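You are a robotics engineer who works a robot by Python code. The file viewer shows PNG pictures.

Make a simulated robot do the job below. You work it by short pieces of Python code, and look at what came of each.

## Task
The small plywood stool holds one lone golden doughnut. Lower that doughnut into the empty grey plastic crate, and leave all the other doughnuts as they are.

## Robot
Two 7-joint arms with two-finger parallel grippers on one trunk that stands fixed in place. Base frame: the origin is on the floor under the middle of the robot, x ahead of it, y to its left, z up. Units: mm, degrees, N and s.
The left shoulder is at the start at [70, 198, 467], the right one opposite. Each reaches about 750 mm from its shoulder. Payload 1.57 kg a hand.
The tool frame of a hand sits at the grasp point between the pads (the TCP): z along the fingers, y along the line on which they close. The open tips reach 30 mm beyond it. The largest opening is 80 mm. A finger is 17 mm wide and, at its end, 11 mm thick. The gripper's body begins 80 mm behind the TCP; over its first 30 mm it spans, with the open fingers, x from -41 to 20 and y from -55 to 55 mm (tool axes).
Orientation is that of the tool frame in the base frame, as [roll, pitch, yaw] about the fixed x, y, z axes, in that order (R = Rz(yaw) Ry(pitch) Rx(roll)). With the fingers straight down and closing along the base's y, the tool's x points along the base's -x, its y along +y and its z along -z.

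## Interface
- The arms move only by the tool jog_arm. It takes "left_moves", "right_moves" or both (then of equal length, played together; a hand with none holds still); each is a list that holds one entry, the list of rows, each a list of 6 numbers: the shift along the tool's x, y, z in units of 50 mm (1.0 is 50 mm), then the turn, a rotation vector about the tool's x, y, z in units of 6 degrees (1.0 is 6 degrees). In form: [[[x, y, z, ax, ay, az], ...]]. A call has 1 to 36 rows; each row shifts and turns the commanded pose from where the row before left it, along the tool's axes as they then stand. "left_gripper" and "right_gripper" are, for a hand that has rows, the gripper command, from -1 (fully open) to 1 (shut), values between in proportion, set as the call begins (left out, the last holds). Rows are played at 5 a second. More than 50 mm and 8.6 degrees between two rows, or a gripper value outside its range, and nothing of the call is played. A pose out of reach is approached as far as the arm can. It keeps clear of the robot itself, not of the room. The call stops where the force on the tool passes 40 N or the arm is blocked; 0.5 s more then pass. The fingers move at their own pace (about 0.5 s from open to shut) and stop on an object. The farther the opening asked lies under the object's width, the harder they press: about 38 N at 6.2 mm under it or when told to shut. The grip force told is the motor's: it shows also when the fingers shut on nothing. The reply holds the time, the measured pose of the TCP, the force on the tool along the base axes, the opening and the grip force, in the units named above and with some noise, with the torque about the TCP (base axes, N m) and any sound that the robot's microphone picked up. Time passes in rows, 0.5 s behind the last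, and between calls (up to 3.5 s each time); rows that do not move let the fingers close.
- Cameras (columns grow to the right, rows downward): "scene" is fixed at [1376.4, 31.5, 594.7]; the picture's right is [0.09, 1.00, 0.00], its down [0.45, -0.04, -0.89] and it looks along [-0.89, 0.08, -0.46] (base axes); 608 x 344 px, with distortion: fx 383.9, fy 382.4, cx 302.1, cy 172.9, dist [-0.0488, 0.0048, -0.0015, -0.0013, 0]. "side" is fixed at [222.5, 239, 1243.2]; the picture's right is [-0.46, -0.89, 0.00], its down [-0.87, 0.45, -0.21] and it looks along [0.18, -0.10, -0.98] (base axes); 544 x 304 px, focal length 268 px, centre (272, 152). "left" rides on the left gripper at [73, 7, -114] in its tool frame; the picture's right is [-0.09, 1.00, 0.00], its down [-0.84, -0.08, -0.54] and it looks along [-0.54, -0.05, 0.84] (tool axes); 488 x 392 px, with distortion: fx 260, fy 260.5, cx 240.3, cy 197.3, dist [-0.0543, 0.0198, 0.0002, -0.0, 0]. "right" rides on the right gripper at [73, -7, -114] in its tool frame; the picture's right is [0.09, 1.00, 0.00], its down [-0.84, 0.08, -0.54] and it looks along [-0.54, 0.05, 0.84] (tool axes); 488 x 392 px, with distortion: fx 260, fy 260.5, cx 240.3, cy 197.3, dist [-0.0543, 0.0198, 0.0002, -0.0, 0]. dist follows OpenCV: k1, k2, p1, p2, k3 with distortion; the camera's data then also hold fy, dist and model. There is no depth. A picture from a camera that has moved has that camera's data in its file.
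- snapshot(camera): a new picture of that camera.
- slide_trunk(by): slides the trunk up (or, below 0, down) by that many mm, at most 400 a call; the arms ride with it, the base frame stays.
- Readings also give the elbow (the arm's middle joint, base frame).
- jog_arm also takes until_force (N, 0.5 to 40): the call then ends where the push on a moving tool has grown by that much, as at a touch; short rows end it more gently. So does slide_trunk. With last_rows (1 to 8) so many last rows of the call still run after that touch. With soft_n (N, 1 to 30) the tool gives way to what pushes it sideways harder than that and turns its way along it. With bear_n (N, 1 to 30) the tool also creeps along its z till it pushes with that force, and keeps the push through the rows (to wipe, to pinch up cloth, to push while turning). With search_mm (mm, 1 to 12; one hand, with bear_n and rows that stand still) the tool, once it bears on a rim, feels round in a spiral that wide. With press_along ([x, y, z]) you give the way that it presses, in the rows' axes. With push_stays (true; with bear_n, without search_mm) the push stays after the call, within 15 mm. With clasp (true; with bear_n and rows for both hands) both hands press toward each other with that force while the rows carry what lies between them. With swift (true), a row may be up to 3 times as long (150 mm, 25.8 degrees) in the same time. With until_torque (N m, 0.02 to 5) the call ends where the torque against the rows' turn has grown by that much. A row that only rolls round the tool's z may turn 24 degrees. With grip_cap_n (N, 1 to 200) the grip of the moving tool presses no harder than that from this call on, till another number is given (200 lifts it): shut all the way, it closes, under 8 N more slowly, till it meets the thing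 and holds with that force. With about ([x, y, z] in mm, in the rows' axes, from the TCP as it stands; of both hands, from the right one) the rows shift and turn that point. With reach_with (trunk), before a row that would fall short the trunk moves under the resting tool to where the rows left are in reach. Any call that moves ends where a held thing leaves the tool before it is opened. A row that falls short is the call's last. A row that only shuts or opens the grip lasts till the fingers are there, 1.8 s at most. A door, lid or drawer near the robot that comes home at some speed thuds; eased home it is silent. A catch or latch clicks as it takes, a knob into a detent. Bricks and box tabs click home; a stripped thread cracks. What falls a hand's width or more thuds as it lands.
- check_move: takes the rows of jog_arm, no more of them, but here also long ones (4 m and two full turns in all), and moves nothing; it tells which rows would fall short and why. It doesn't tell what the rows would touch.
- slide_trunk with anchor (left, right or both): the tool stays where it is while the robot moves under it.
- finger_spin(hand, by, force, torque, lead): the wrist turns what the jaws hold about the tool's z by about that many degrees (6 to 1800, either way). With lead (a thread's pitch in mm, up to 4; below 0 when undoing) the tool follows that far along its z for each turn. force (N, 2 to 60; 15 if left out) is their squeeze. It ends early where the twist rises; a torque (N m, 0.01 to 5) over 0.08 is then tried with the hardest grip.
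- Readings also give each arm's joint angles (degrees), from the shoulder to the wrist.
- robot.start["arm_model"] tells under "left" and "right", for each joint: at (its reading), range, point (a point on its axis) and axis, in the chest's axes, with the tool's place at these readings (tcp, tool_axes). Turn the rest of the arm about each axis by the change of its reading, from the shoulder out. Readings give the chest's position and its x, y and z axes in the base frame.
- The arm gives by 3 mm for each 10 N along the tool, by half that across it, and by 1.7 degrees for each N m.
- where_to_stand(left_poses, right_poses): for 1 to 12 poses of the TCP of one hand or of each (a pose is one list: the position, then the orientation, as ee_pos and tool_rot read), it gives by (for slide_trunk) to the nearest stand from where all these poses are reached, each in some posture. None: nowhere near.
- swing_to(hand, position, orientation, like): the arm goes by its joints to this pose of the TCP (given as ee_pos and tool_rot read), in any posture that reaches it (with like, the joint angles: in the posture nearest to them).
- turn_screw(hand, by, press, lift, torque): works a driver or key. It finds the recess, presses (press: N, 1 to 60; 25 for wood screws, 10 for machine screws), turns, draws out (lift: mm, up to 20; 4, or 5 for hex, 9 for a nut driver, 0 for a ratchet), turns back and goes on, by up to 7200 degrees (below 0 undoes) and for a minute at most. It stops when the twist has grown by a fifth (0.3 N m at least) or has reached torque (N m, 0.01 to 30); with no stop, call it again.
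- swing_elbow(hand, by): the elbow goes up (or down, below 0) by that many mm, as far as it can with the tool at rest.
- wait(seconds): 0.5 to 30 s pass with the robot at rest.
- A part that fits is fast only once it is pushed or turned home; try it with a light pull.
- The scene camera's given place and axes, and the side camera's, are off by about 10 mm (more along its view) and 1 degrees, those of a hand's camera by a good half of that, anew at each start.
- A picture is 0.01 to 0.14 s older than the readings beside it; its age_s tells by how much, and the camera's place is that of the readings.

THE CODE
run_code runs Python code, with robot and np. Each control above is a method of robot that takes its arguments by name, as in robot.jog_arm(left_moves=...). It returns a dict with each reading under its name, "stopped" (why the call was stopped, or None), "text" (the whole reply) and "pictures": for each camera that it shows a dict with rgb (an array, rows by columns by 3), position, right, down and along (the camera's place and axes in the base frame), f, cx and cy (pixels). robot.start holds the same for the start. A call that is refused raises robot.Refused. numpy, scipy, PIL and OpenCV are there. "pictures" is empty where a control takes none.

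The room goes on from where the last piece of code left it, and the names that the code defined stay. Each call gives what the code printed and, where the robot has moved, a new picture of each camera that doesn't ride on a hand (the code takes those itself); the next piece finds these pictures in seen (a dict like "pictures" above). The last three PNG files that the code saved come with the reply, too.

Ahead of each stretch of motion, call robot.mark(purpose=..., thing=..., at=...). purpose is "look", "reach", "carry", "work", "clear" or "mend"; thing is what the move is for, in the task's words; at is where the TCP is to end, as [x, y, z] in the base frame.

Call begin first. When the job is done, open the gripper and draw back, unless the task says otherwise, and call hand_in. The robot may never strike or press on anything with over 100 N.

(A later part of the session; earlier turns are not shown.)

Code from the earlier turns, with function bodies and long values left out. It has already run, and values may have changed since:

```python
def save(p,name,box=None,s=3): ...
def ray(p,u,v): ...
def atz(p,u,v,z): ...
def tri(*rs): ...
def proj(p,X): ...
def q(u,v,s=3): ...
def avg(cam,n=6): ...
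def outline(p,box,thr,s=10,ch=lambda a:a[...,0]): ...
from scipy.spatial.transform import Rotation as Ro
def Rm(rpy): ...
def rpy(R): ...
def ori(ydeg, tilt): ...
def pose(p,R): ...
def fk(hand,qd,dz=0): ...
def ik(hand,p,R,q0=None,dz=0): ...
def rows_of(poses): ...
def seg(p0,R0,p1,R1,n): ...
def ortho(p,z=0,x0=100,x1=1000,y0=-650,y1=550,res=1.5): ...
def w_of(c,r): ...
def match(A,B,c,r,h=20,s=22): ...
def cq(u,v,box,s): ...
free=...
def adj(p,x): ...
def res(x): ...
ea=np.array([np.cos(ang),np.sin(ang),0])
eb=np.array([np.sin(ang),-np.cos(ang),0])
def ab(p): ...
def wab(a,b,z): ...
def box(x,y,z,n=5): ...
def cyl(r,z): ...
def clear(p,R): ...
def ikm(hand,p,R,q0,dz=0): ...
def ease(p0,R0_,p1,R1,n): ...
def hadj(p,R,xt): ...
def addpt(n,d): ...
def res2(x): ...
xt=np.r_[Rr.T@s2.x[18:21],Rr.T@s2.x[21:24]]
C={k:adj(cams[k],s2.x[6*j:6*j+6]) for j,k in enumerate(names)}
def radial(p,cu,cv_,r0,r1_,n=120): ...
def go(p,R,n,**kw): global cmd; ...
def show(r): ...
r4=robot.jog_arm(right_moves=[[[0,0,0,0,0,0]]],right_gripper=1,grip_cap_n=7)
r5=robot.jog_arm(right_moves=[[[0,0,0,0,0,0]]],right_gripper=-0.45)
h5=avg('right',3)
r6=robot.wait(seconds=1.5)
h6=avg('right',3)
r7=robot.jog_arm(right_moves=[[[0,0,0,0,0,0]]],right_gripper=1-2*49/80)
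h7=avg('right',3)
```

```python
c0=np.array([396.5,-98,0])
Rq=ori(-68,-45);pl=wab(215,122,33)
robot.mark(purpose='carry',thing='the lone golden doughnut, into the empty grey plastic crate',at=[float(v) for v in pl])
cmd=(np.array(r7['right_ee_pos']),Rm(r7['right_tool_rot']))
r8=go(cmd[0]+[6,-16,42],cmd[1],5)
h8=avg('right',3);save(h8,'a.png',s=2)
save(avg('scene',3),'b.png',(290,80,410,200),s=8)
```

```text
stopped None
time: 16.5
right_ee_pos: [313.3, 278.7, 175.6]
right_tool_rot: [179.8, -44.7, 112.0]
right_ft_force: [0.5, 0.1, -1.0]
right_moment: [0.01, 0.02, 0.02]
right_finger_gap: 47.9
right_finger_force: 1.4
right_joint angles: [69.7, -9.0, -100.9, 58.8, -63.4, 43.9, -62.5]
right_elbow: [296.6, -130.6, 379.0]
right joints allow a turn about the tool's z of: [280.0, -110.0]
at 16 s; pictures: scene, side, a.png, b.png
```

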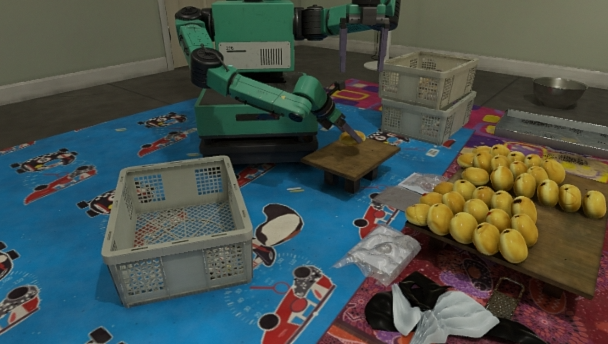

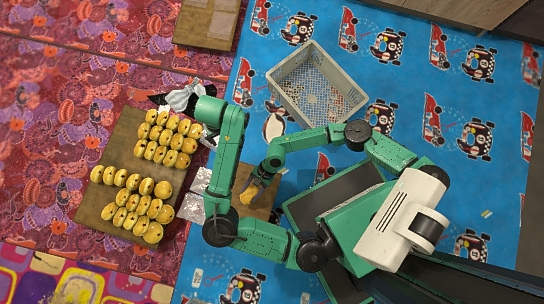

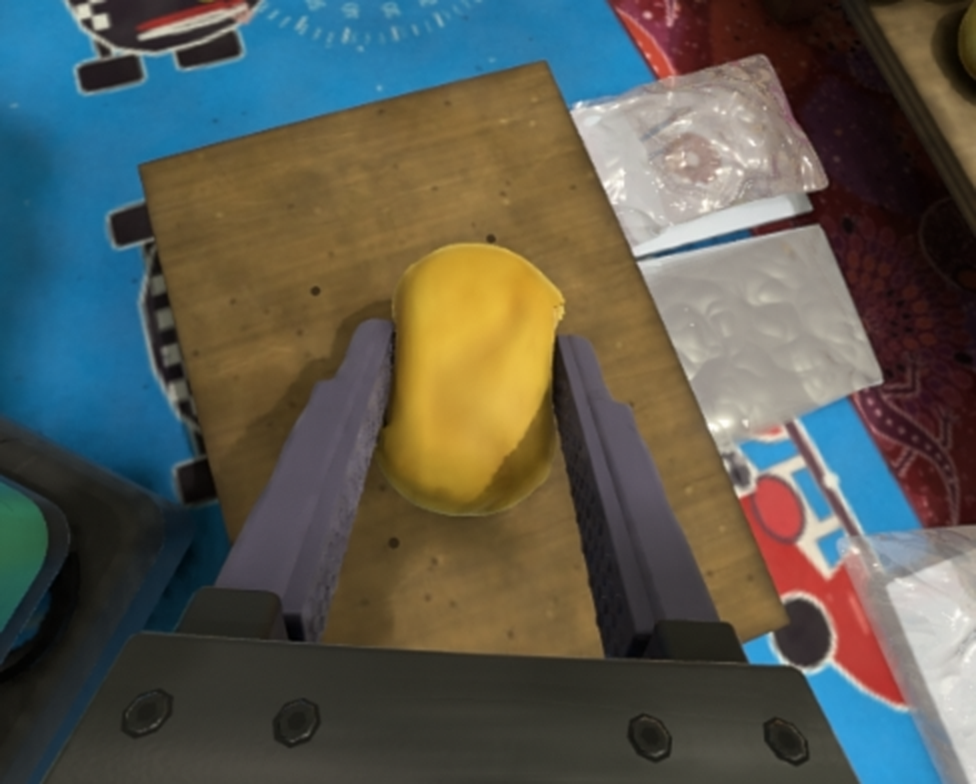

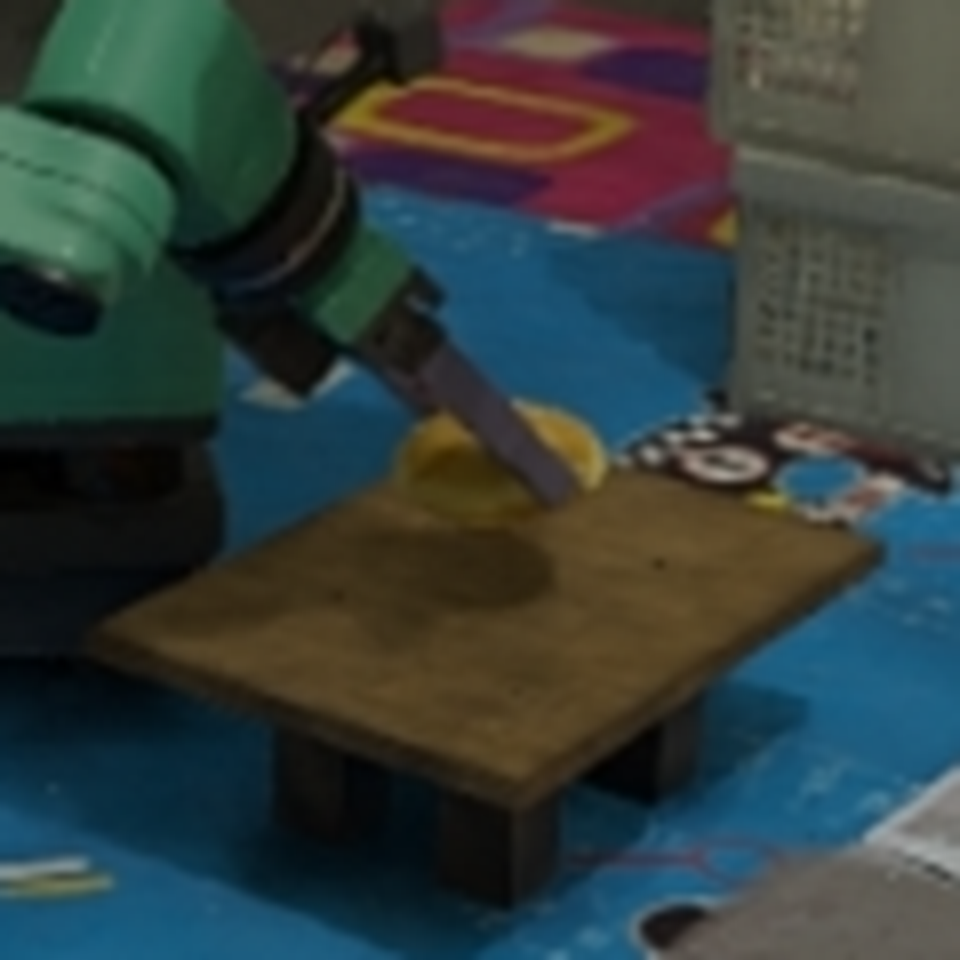

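```python
from scipy.interpolate import BSpline
cmd=(np.array(r8['right_ee_pos']),Rm(r8['right_tool_rot']))
pe=wab(215,122,68)
ctrl=np.array([cmd[0],cmd[0]+[30,-50,40],[480,70,235],[pe[0]-15,pe[1]+15,240],[pe[0],pe[1],170],pe])
bs=BSpline([0,0,0,0,1/3,2/3,1,1,1,1],ctrl,3)
uu=np.linspace(0,1,600);PP=bs(uu);sl=np.r_[0,np.cumsum(np.linalg.norm(np.diff(PP,axis=0),axis=1))];sh_=np.r_[0,np.cumsum(np.linalg.norm(np.diff(PP[:,:2],axis=0),axis=1))]
rv=Ro.from_matrix(cmd[1].T@Rq).as_rotvec();n=28
ps=[cmd]
for s in (1-np.cos(np.linspace(0,np.pi,n+1)[1:]))/2:
    u=np.interp(s*sl[-1],sl,uu);ps.append((bs(u),cmd[1]@Ro.from_rotvec(rv*np.interp(u,uu,sh_)/sh_[-1]).as_matrix()))
rows=rows_of(ps)
qq=np.array(r8['right_joint angles'])
for (p,R),w in zip(ps[1:],rows):
    qq,e=ik('right',p,R,qq)
    print(p.round(),ab(p+18*R[:,2]).round(),round(clear(p,R)),round(np.linalg.norm(w[:3])*50),round(np.linalg.norm(w[3:])*6,1),qq.round())
print(robot.check_move(right_moves=[rows+rows_of([ps[-1]]+seg(*ps[-1],pe-[0,0,40],Rq,3))])['text'])
```

```text
[314. 277. 177.] [  -6. -397.  164.] 8 2 0.3 [  70.   -9. -101.   59.  -63.   44.  -62.]
[317. 273. 180.] [  -4. -392.  167.] 11 6 0.9 [  71.   -7. -101.   61.  -64.   43.  -61.]
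[322. 265. 185.] [  -0. -383.  173.] 16 11 1.5 [  72.   -5. -101.   64.  -64.   42.  -58.]
[329. 254. 192.] [   5. -371.  179.] 23 15 2.1 [  73.   -2. -101.   68.  -65.   41.  -55.]
[339. 240. 199.] [  13. -355.  186.] 29 18 2.8 [  75.    2. -101.   72.  -66.   40.  -52.]
[352. 223. 205.] [  22. -336.  193.] 36 22 3.4 [  77.    6. -101.   76.  -67.   38.  -48.]
[367. 203. 212.] [  34. -314.  199.] 42 25 4.0 [  79.   10. -102.   79.  -68.   37.  -44.]
[384. 181. 217.] [  47. -288.  204.] 48 29 4.5 [  81.   15. -102.   83.  -70.   35.  -40.]
[403. 157. 222.] [  62. -261.  209.] 52 31 5.0 [  83.   20. -103.   86.  -71.   33.  -36.]
[424. 131. 225.] [  78. -230.  213.] 56 33 5.4 [  84.   25. -104.   88.  -72.   32.  -32.]
[445. 103. 228.] [  94. -198.  216.] 59 35 5.7 [  86.   29. -105.   90.  -74.   31.  -28.]
[467.  74. 231.] [ 111. -164.  218.] 62 37 6.0 [  88.   34. -106.   91.  -75.   30.  -24.]
[489.  43. 233.] [ 127. -129.  220.] 64 38 6.1 [  89.   37. -107.   91.  -76.   29.  -20.]
[511.  12. 234.] [143. -93. 222.] 65 38 6.2 [  91.   41. -108.   91.  -78.   28.  -16.]
[532. -20. 235.] [158. -57. 222.] 66 38 6.2 [  92.   44. -109.   90.  -79.   27.  -12.]
[552. -52. 234.] [173. -20. 221.] 65 38 6.1 [  93.   46. -110.   88.  -81.   27.   -9.]
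[572. -83. 232.] [186.  15. 219.] 62 37 5.9 [  93.   47. -111.   86.  -82.   26.   -5.]
[ 590. -112.  226.] [199.  49. 213.] 57 35 5.7 [  93.   48. -112.   82.  -83.   25.   -2.]
[ 607. -139.  214.] [210.  79. 201.] 54 33 5.1 [  92.   48. -113.   78.  -84.   24.    0.]
[ 620. -158.  193.] [219. 101. 181.] 56 31 3.7 [  89.   46. -114.   73.  -84.   22.    1.]
[ 627. -167.  167.] [224. 112. 155.] 60 28 1.8 [  85.   44. -113.   68.  -83.   19.   -0.]
[ 630. -171.  142.] [226. 117. 130.] 63 25 0.8 [  81.   42. -112.   64.  -81.   16.   -4.]
[ 631. -172.  120.] [227. 118. 108.] 65 22 0.3 [  76.   40. -110.   60.  -78.   14.   -8.]
[ 632. -173.  102.] [227. 119.  89.] 64 19 0.1 [  71.   39. -107.   56.  -75.   13.  -13.]
[ 632. -173.   87.] [227. 120.  74.] 62 15 0.1 [  68.   37. -104.   53.  -72.   12.  -18.]
[ 632. -173.   77.] [228. 120.  64.] 62 11 0.0 [  65.   36. -102.   51.  -70.   12.  -23.]
[ 632. -173.   70.] [228. 120.  57.] 62 6 0.0 [  63.   35. -100.   49.  -69.   12.  -25.]
[ 632. -173.   68.] [228. 120.  55.] 62 2 0.0 [ 62.  35. -99.  49. -69.  12. -26.]
every row is in reach
at 16 s; pictures: scene, side
```

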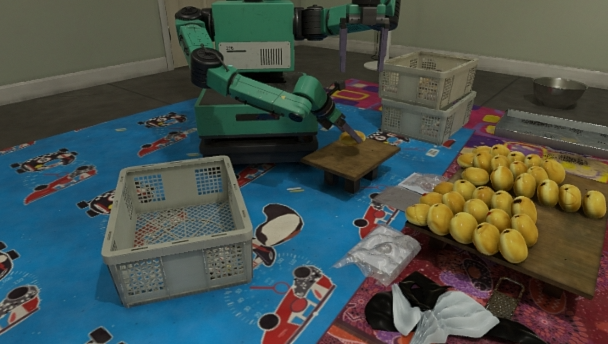

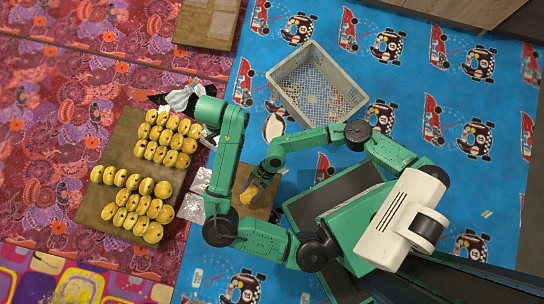

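```python
r9=robot.jog_arm(right_moves=[rows],right_gripper=1-2*45.8/80);show(r9);cmd=ps[-1]
h9=avg('right',3);save(h9,'a.png',s=3)
save(avg('scene',3),'b.png',(70,90,290,320),s=5)
save(avg('side',3),'c.png',(255,20,415,160),s=7)
```

```text
stopped None
time: 22.3
right_ee_pos: [635.4, -171.5, 64.7]
right_tool_rot: [-179.7, -44.6, 22.1]
right_ft_force: [-0.3, -0.2, -0.8]
right_moment: [0.02, 0.02, 0.01]
right_finger_gap: 46.3
right_finger_force: 1.4
right_joint angles: [61.2, 34.0, -98.6, 46.6, -64.7, 12.4, -31.2]
right_elbow: [261.9, -314.7, 355.4]
right joints allow a turn about the tool's z of: [350.0, -140.0]
at 22 s; pictures: scene, side, a.png, b.png, c.png
```

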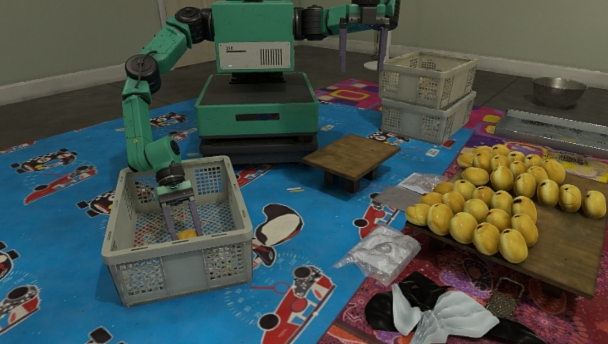

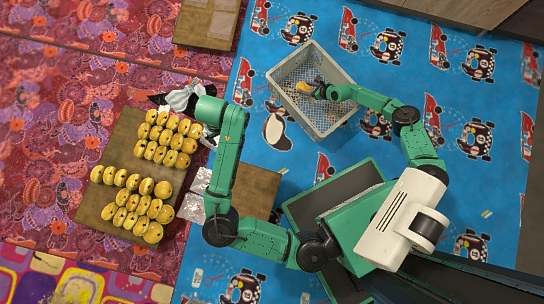

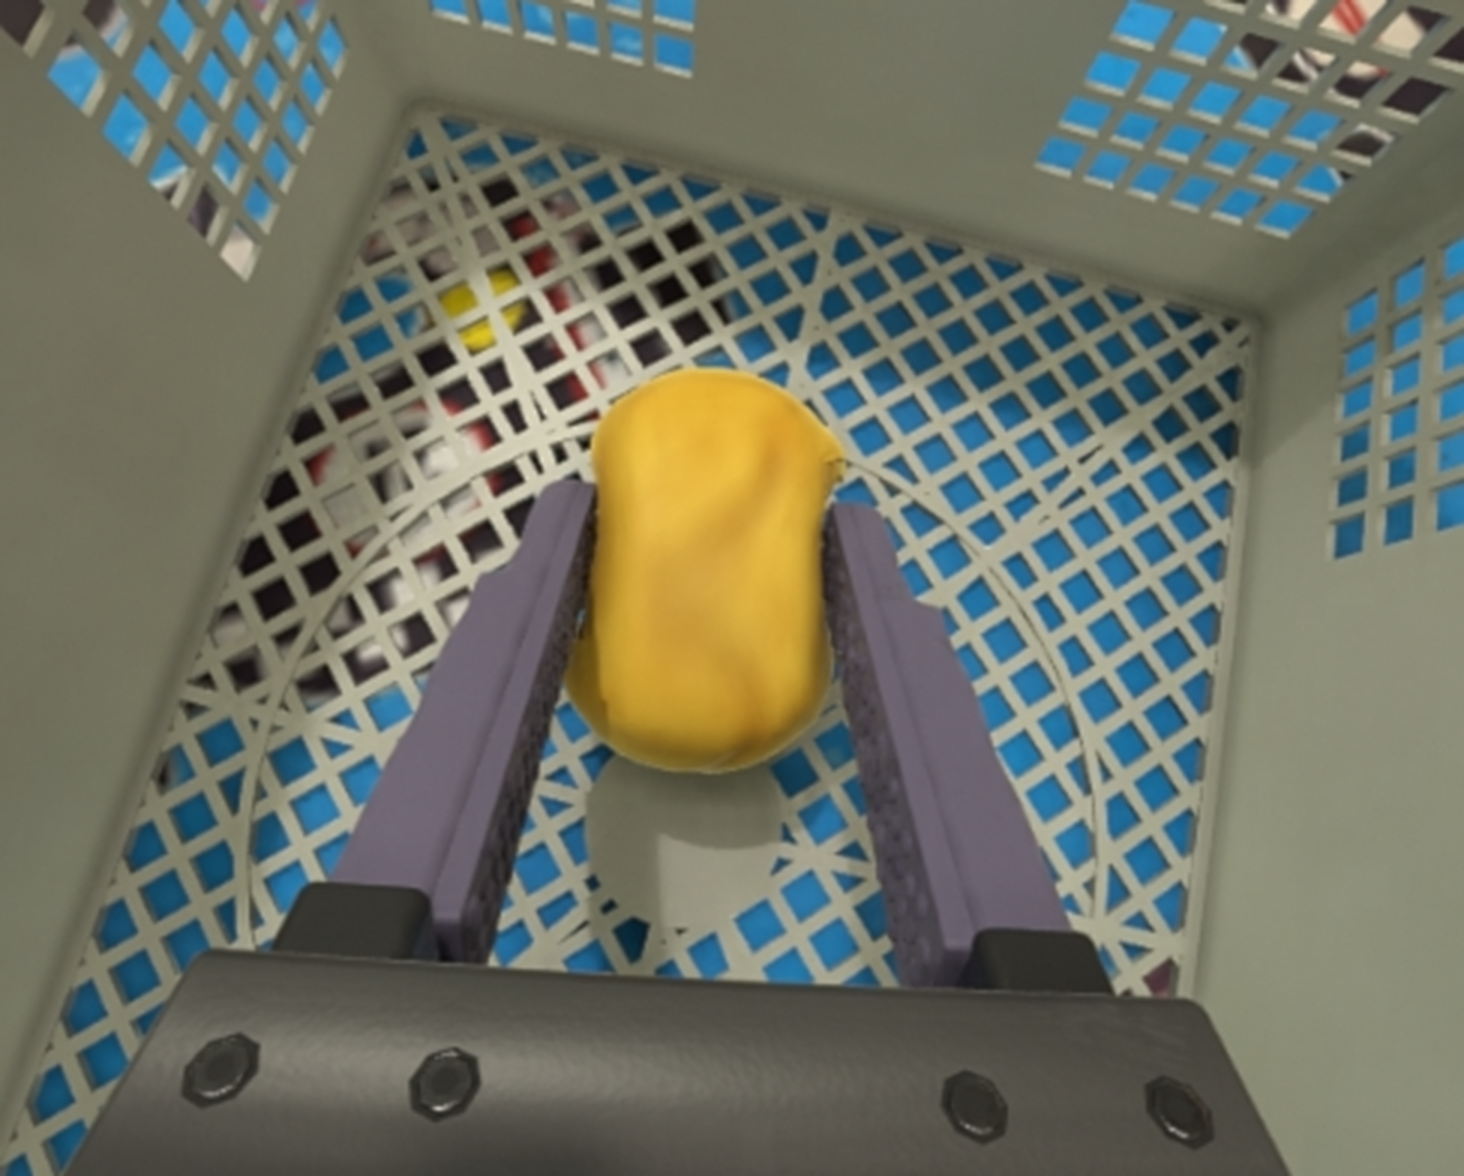

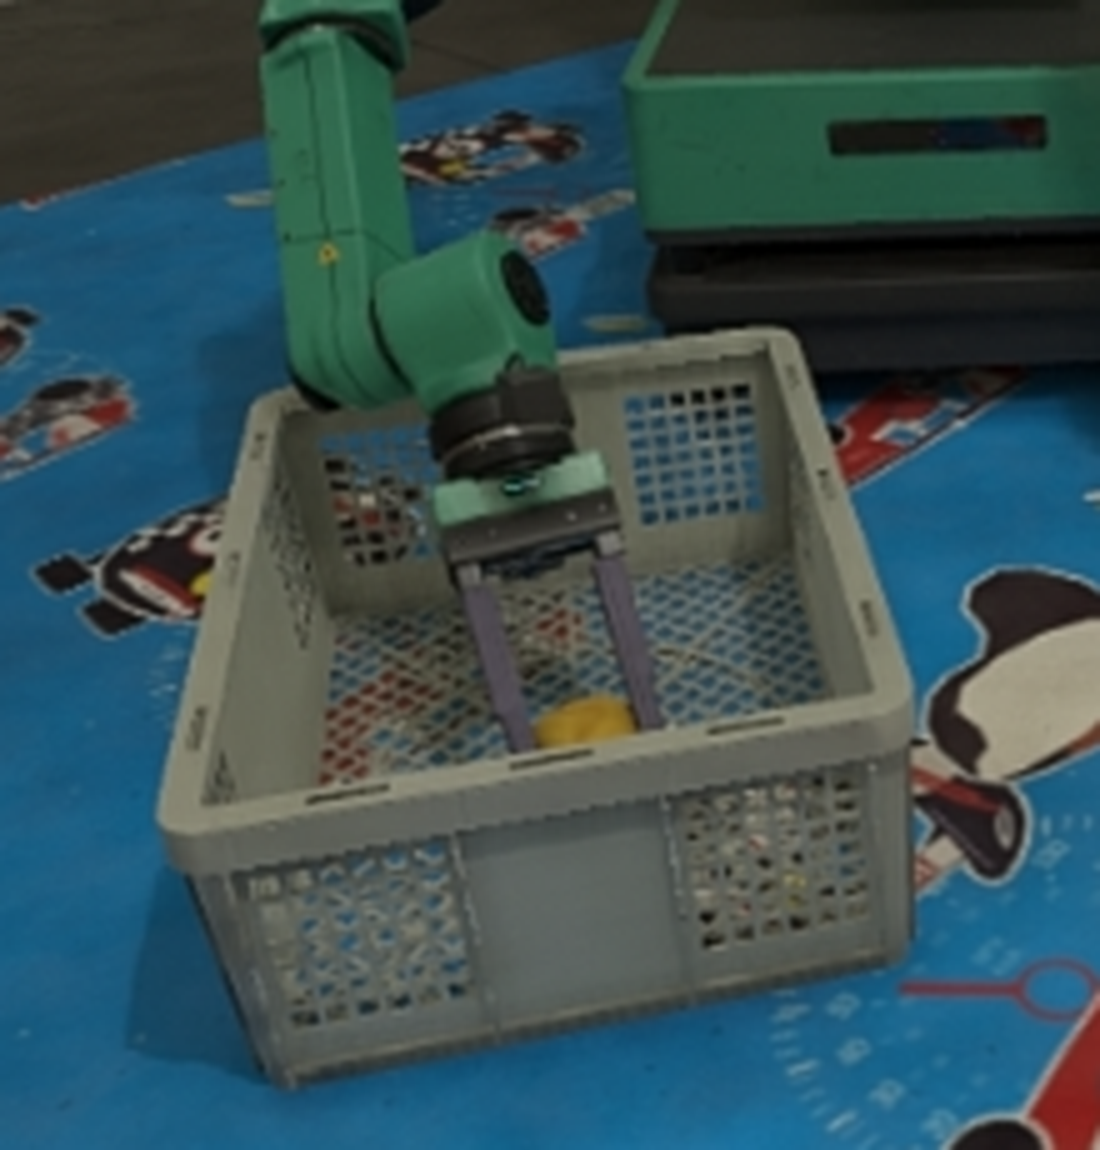

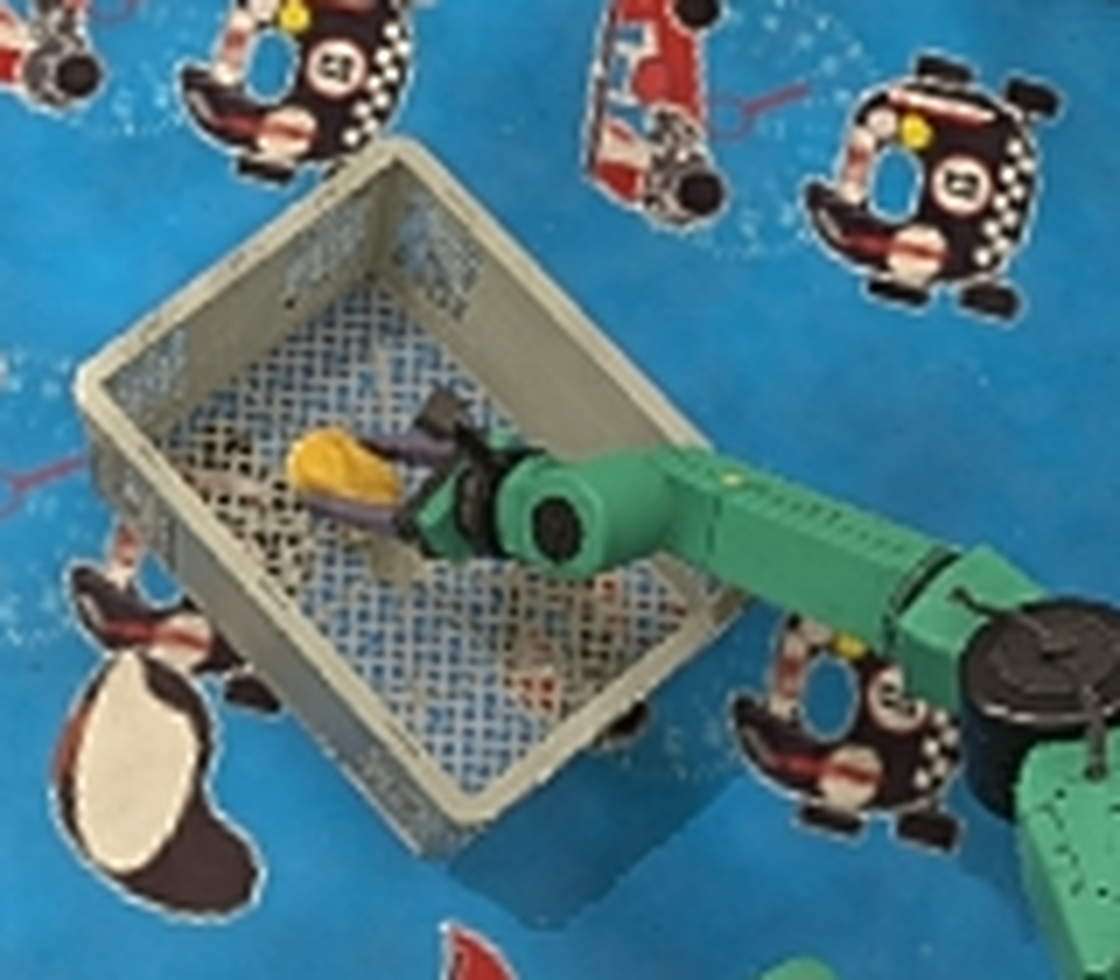

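```python
p9=np.array(r9['right_ee_pos']);R9=Rm(r9['right_tool_rot']);H9=hadj(h9,R9,xt)
print('disc',tri(ray(H9,*q(683,835)),*[ray(C[k],*uv) for k,uv in free['disc'].items()]))
print('corner',tri(ray(H9,*q(1262,318)),ray(C['rt'],*q(346,432,2)),ray(C['lf'],*q(108,437,2))))
for zz in (0,5,10,15):
    a,b=atz(H9,*q(1265,316),zz),atz(H9,*q(412,100),zz);print(zz,ab(a).round(),ab(b).round(),ab(atz(H9,*q(683,835),zz)).round())
for uv in ((290,370),(320,408)):
    o,d=ray(C['sc'],*cq(*uv,(70,90),5));print([ab(o+d*((aa-ab(o)[0])/(d@ea))).round() for aa in (60,80)])
print(ab(fk('right',r9['right_joint angles'])[2][[3,4,5]]).round())
```

```text
disc (array([ 596.9, -185. ,   -0.1]), [3.0, 0.2, 1.1, 2.1])
corner (array([ 793.2, -275.3,    3.4]), [4.4, 1.9, 3.2])
0 [362. 261.   0.] [358.  -3.  -0.] [176. 128.   0.]
5 [357. 257.   5.] [353.  -0.   5.] [176. 127.   5.]
10 [353. 253.  10.] [349.   3.  10.] [177. 127.  10.]
15 [349. 250.  15.] [345.   6.  15.] [177. 127.  15.]
[array([ 60., 236., 188.]), array([ 80., 232., 197.])]
[array([ 60., 226., 165.]), array([ 80., 223., 174.])]
[[-175.  186.  356.]
 [ -99.  210.  304.]
 [  73.  149.  216.]]
at 22 s; pictures: none, as the robot has not moved
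```

```python
cmd=(p9,R9);tg=p9-10*eb+[0,0,-29]
robot.mark(purpose='carry',thing='the lone golden doughnut, onto the floor of the grey crate',at=[float(v) for v in tg])
r10=go(tg,R9,7,until_force=2.5)
h10=avg('right',3);save(h10,'a.png',s=3)
save(avg('scene',3),'b.png',(70,90,290,320),s=4)
```

```text
stopped stopped in row 7 (right hand): the force on the tool changed by as much as was asked; the commanded pose now lies on the row's line, as far along as the tool got
time: 24.8
right_ee_pos: [634.0, -162.9, 35.9]
right_tool_rot: [-179.7, -44.7, 22.1]
right_ft_force: [0.9, -1.2, 1.1]
right_moment: [-0.01, -0.01, -0.01]
right_finger_gap: 46.4
right_finger_force: 1.7
right_joint angles: [54.1, 28.3, -91.2, 38.6, -60.1, 11.8, -42.5]
right_elbow: [258.8, -290.3, 328.4]
right joints allow a turn about the tool's z of: [350.0, -130.0]
stopped in row 7 (right hand): the force on the tool changed by as much as was asked; the commanded pose now lies on the row's line, as far along as the tool got
at 25 s; pictures: scene, side, a.png, b.png
```

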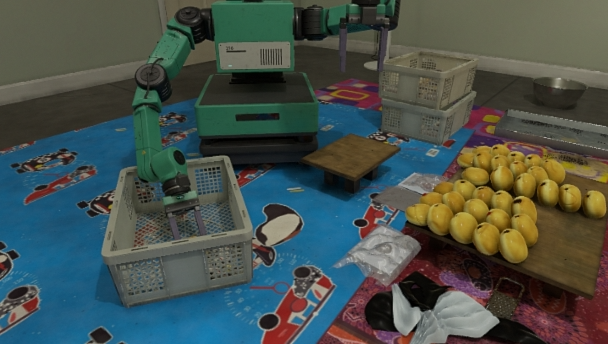

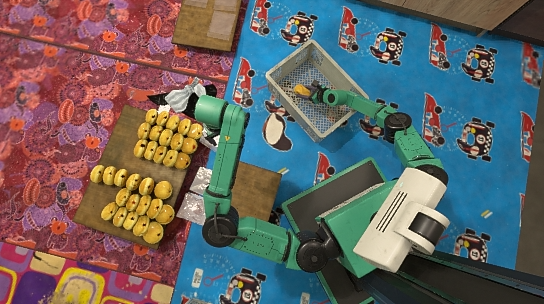

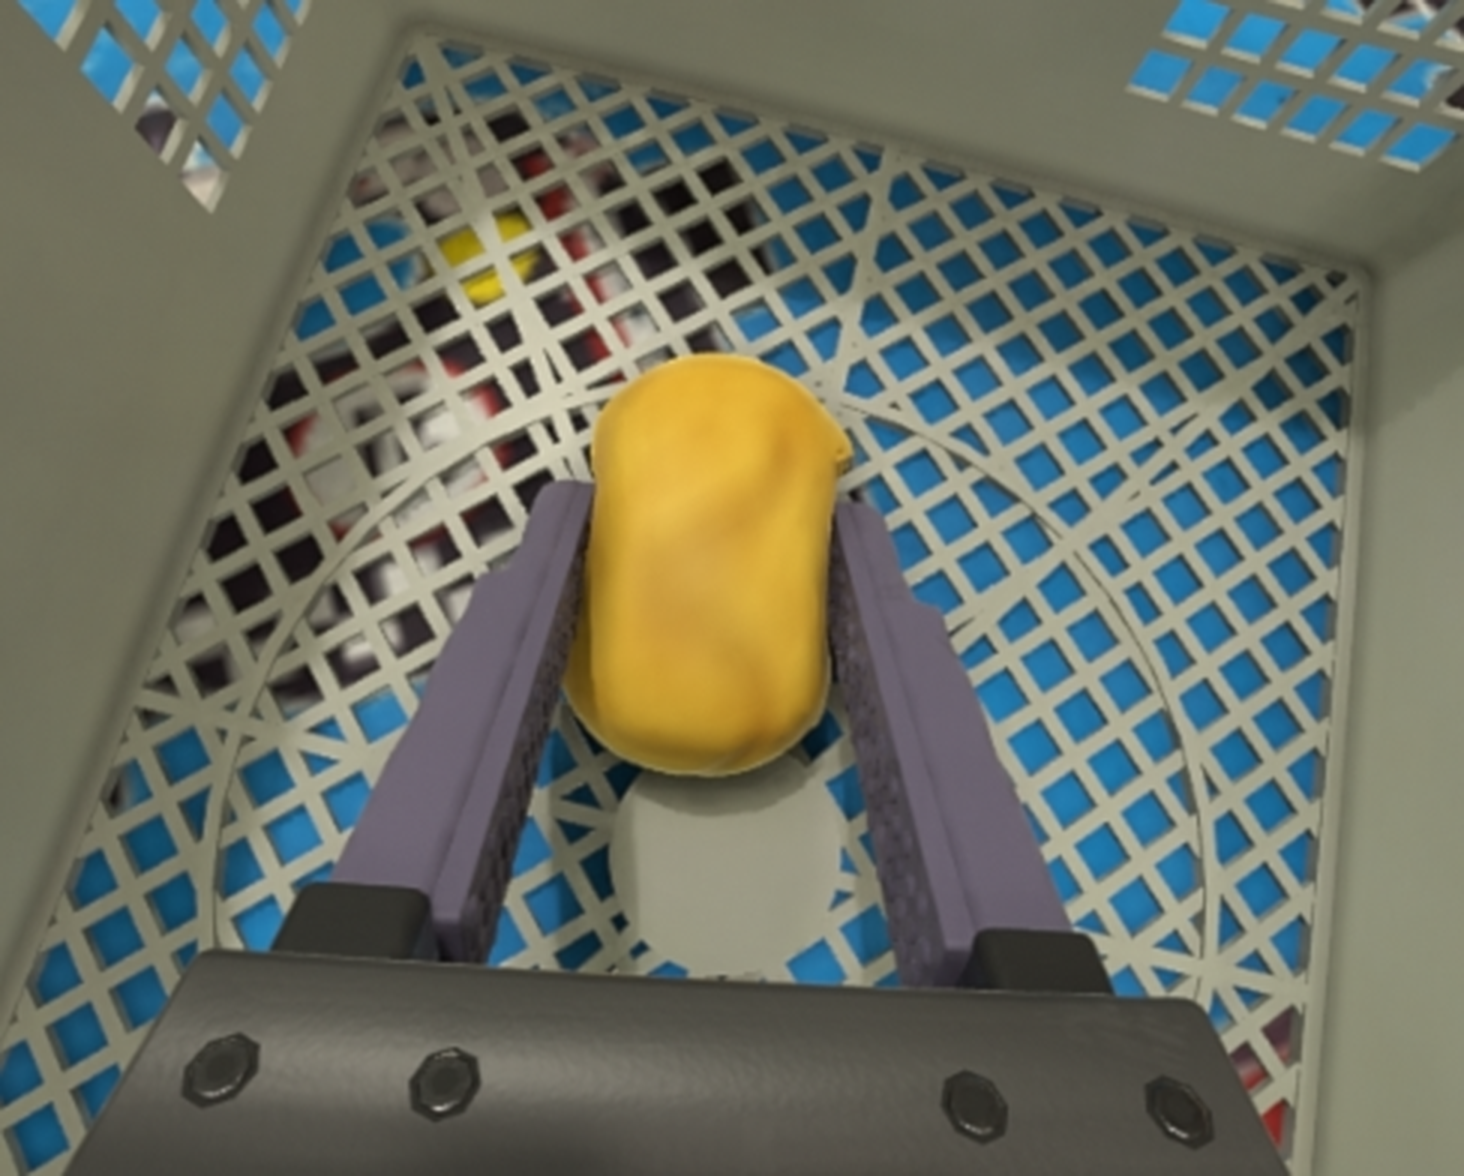

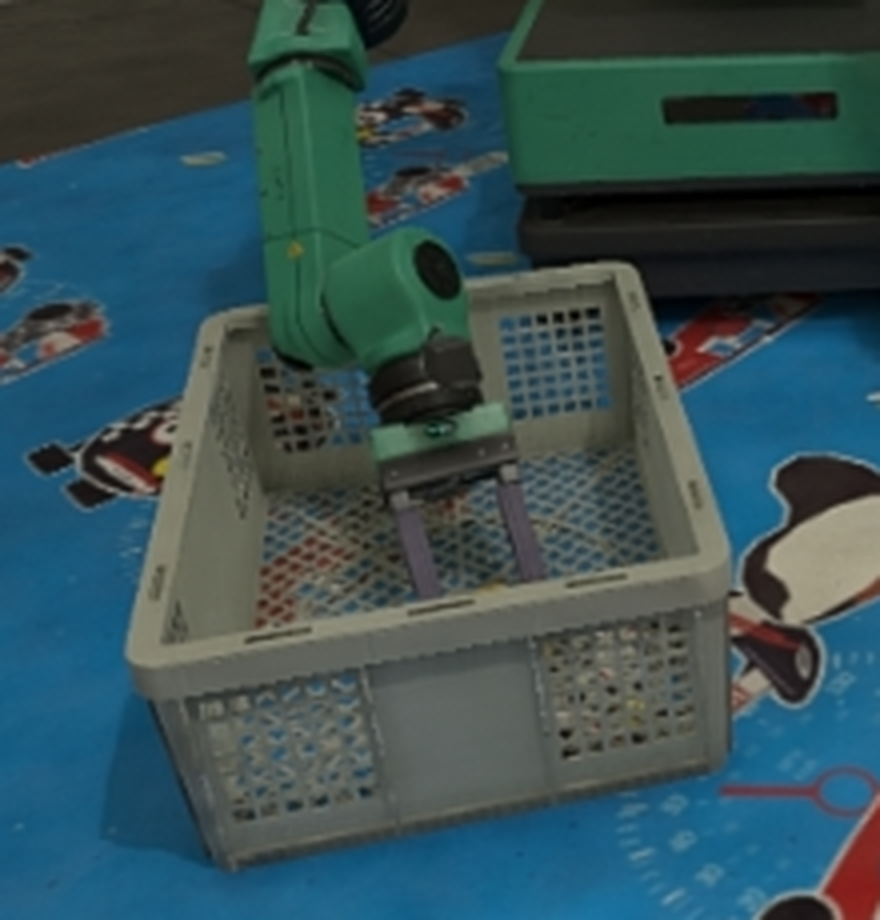

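```python
p10=np.array(r10['right_ee_pos']);R10=Rm(r10['right_tool_rot']);cmd=(p10,R10)
tg=p10+[-85,-25,235]
ps=[cmd]+ease(*cmd,tg,R10,11)
rows=[[0.]*6]*3+rows_of(ps)
c=robot.check_move(right_moves=[rows]);print(c['text'],[round(clear(*a)) for a in ps])
if 'every row' in c['text']:
    robot.mark(purpose='clear',thing='the doughnut in the grey crate',at=[float(v) for v in tg])
    r11=robot.jog_arm(right_moves=[rows],right_gripper=-1);show(r11)
    h11=avg('right',3);save(h11,'a.png',s=3)
    scE=avg('scene',3);sdE=avg('side',3)
    save(scE,'b.png',s=2);save(sdE,'c.png',s=3)
```

```text
every row is in reach [47, 49, 55, 58, 59, 60, 62, 72, 89, 106, 117, 121]
stopped None
time: 28.3
right_ee_pos: [549.8, -186.7, 270.3]
right_tool_rot: [-179.6, -45.0, 22.0]
right_ft_force: [-0.1, 0.6, 0.1]
right_moment: [-0.02, 0.01, -0.01]
right_finger_gap: 80.3
right_finger_force: 0.1
right_joint angles: [104.8, 66.1, -114.8, 100.3, -98.9, 33.8, 18.1]
right_elbow: [194.5, -416.7, 489.7]
right joints allow a turn about the tool's z of: [150.0, -190.0]
at 28 s; pictures: scene, side, a.png, b.png, c.png
```

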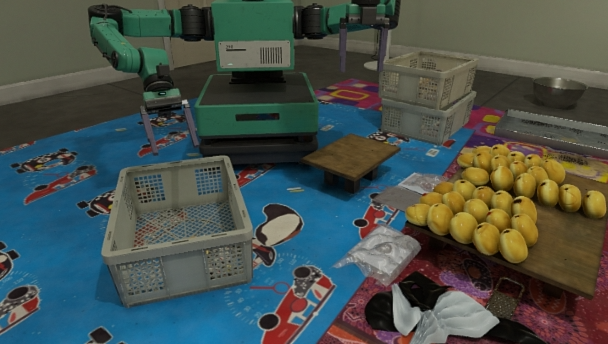

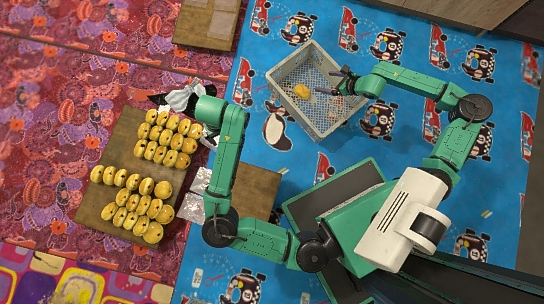

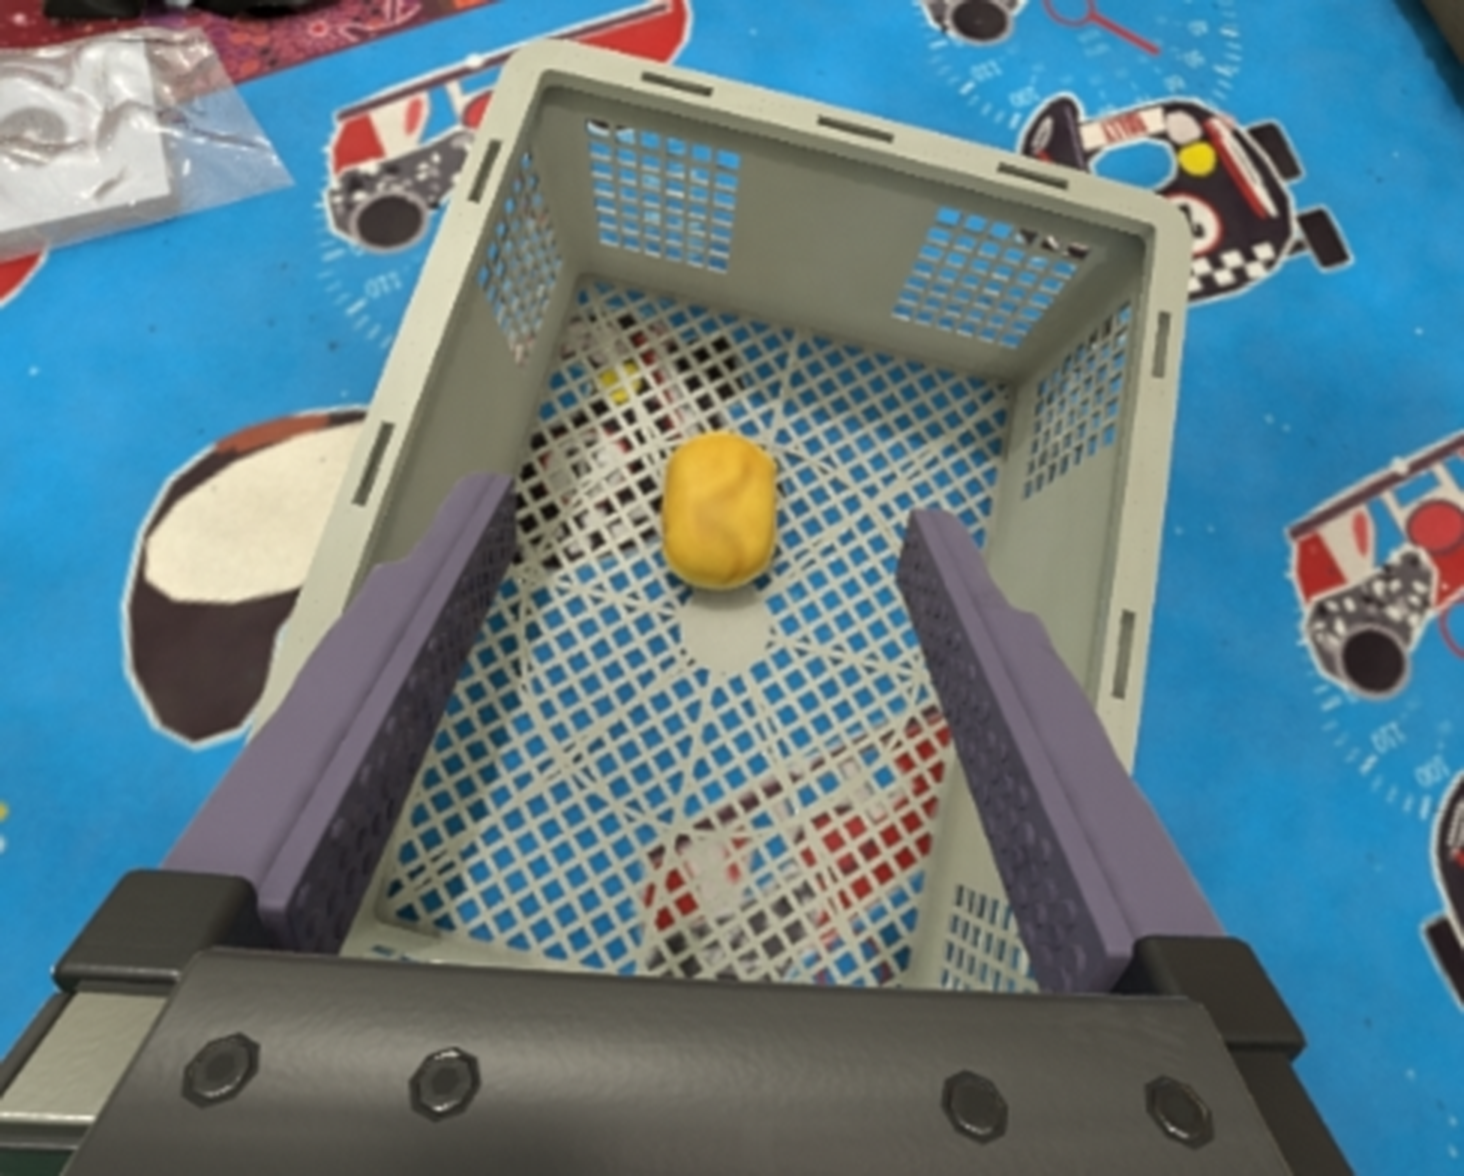

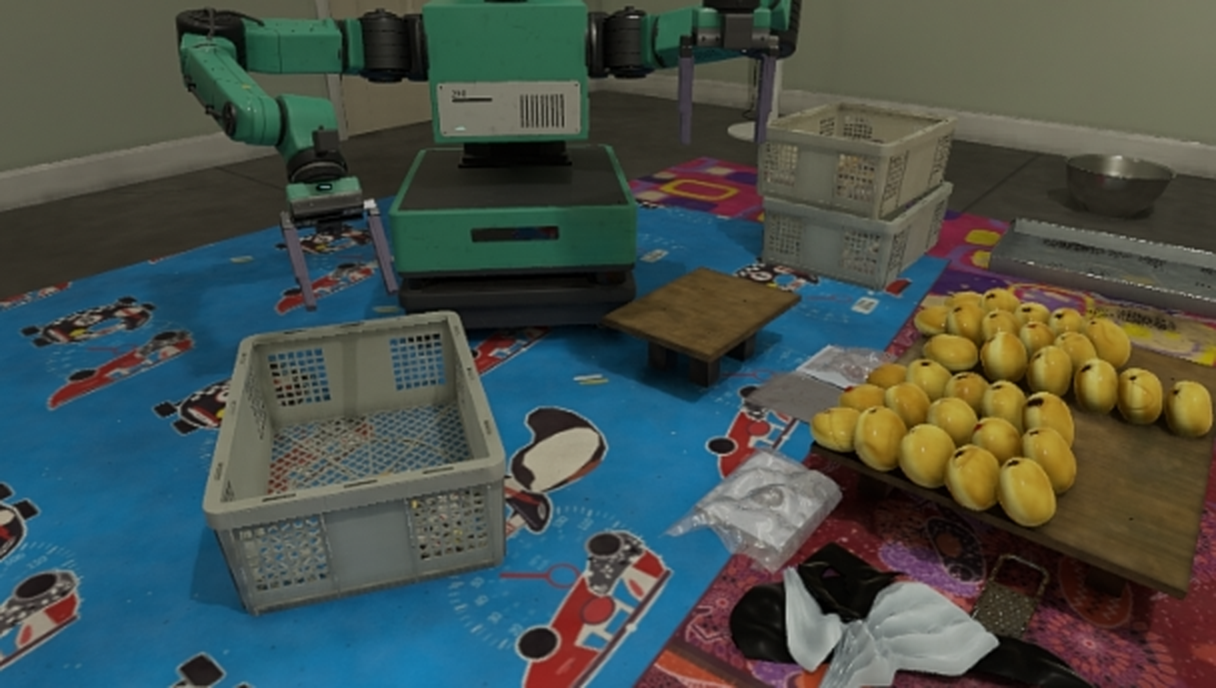

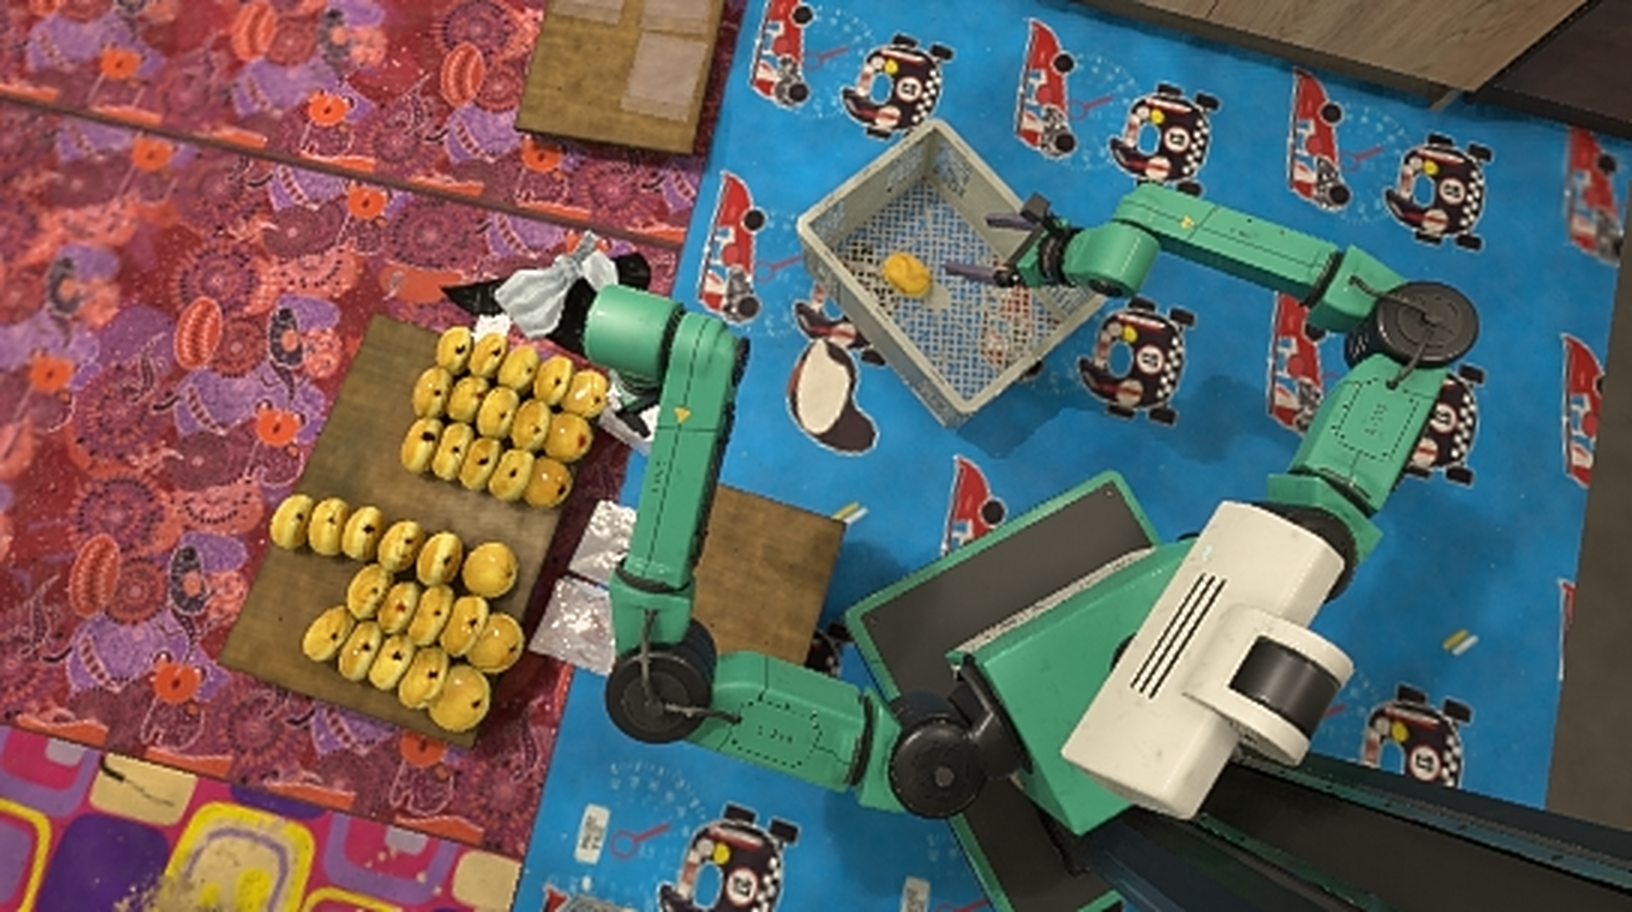

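```python
def size(h,r):
    R=Rm(r['right_tool_rot']);Hh=hadj(h,R,xt)
    c=outline(h,(213,138,266,203),75,s=6,ch=lambda a:a[...,0]-a[...,2])
    W=np.array([atz(Hh,u,v,27) for u,v in c]);y=R[:,1]
    return W.mean(0).round(),np.ptp(W@y).round(1),np.ptp(W@np.cross(y,[0,0,1])).round(1)
print(size(h11,r11))
r12=robot.wait(seconds=3);h12=avg('right',3);print(size(h12,r12))
save(h12,'a.png',(180,120,300,230),s=7)
```

```text
(array([ 645., -159.,   27.]), np.float64(57.7), np.float64(82.5))
(array([ 645., -159.,   27.]), np.float64(57.7), np.float64(82.1))
at 31 s; pictures: scene, side, a.png
```

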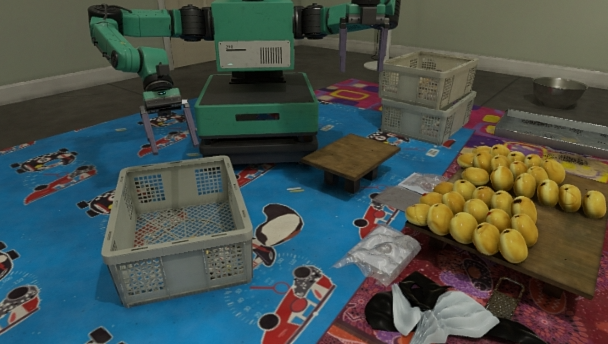

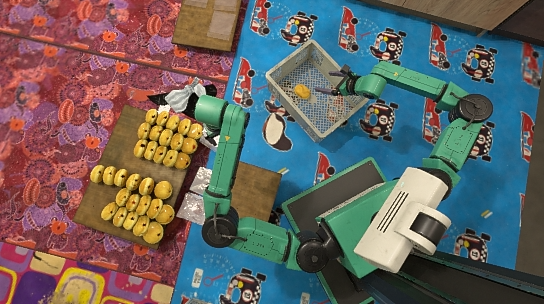

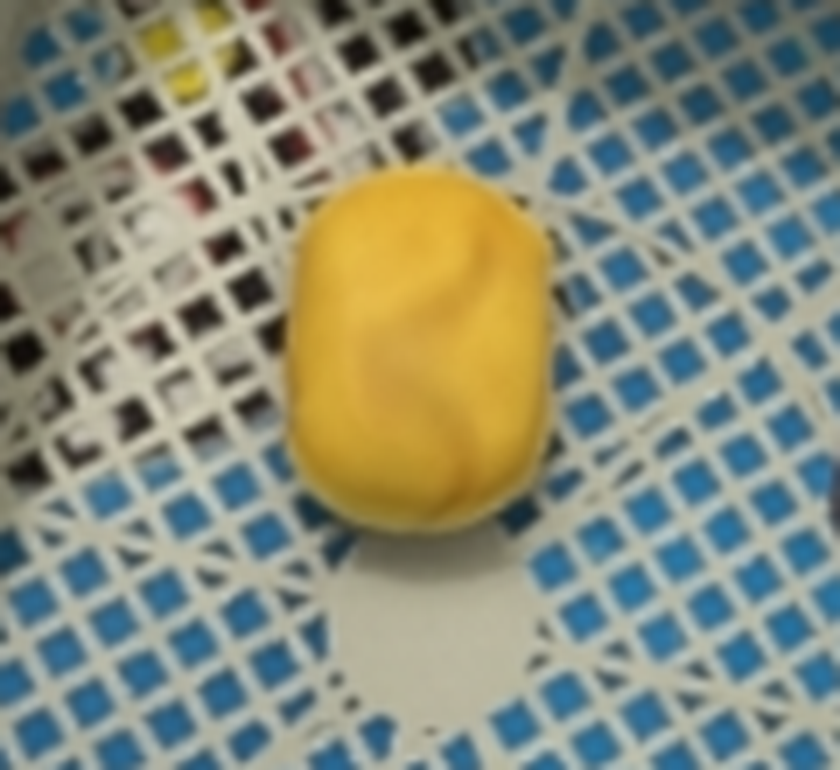

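Request:
hand_in()

```text
Handed in.
```

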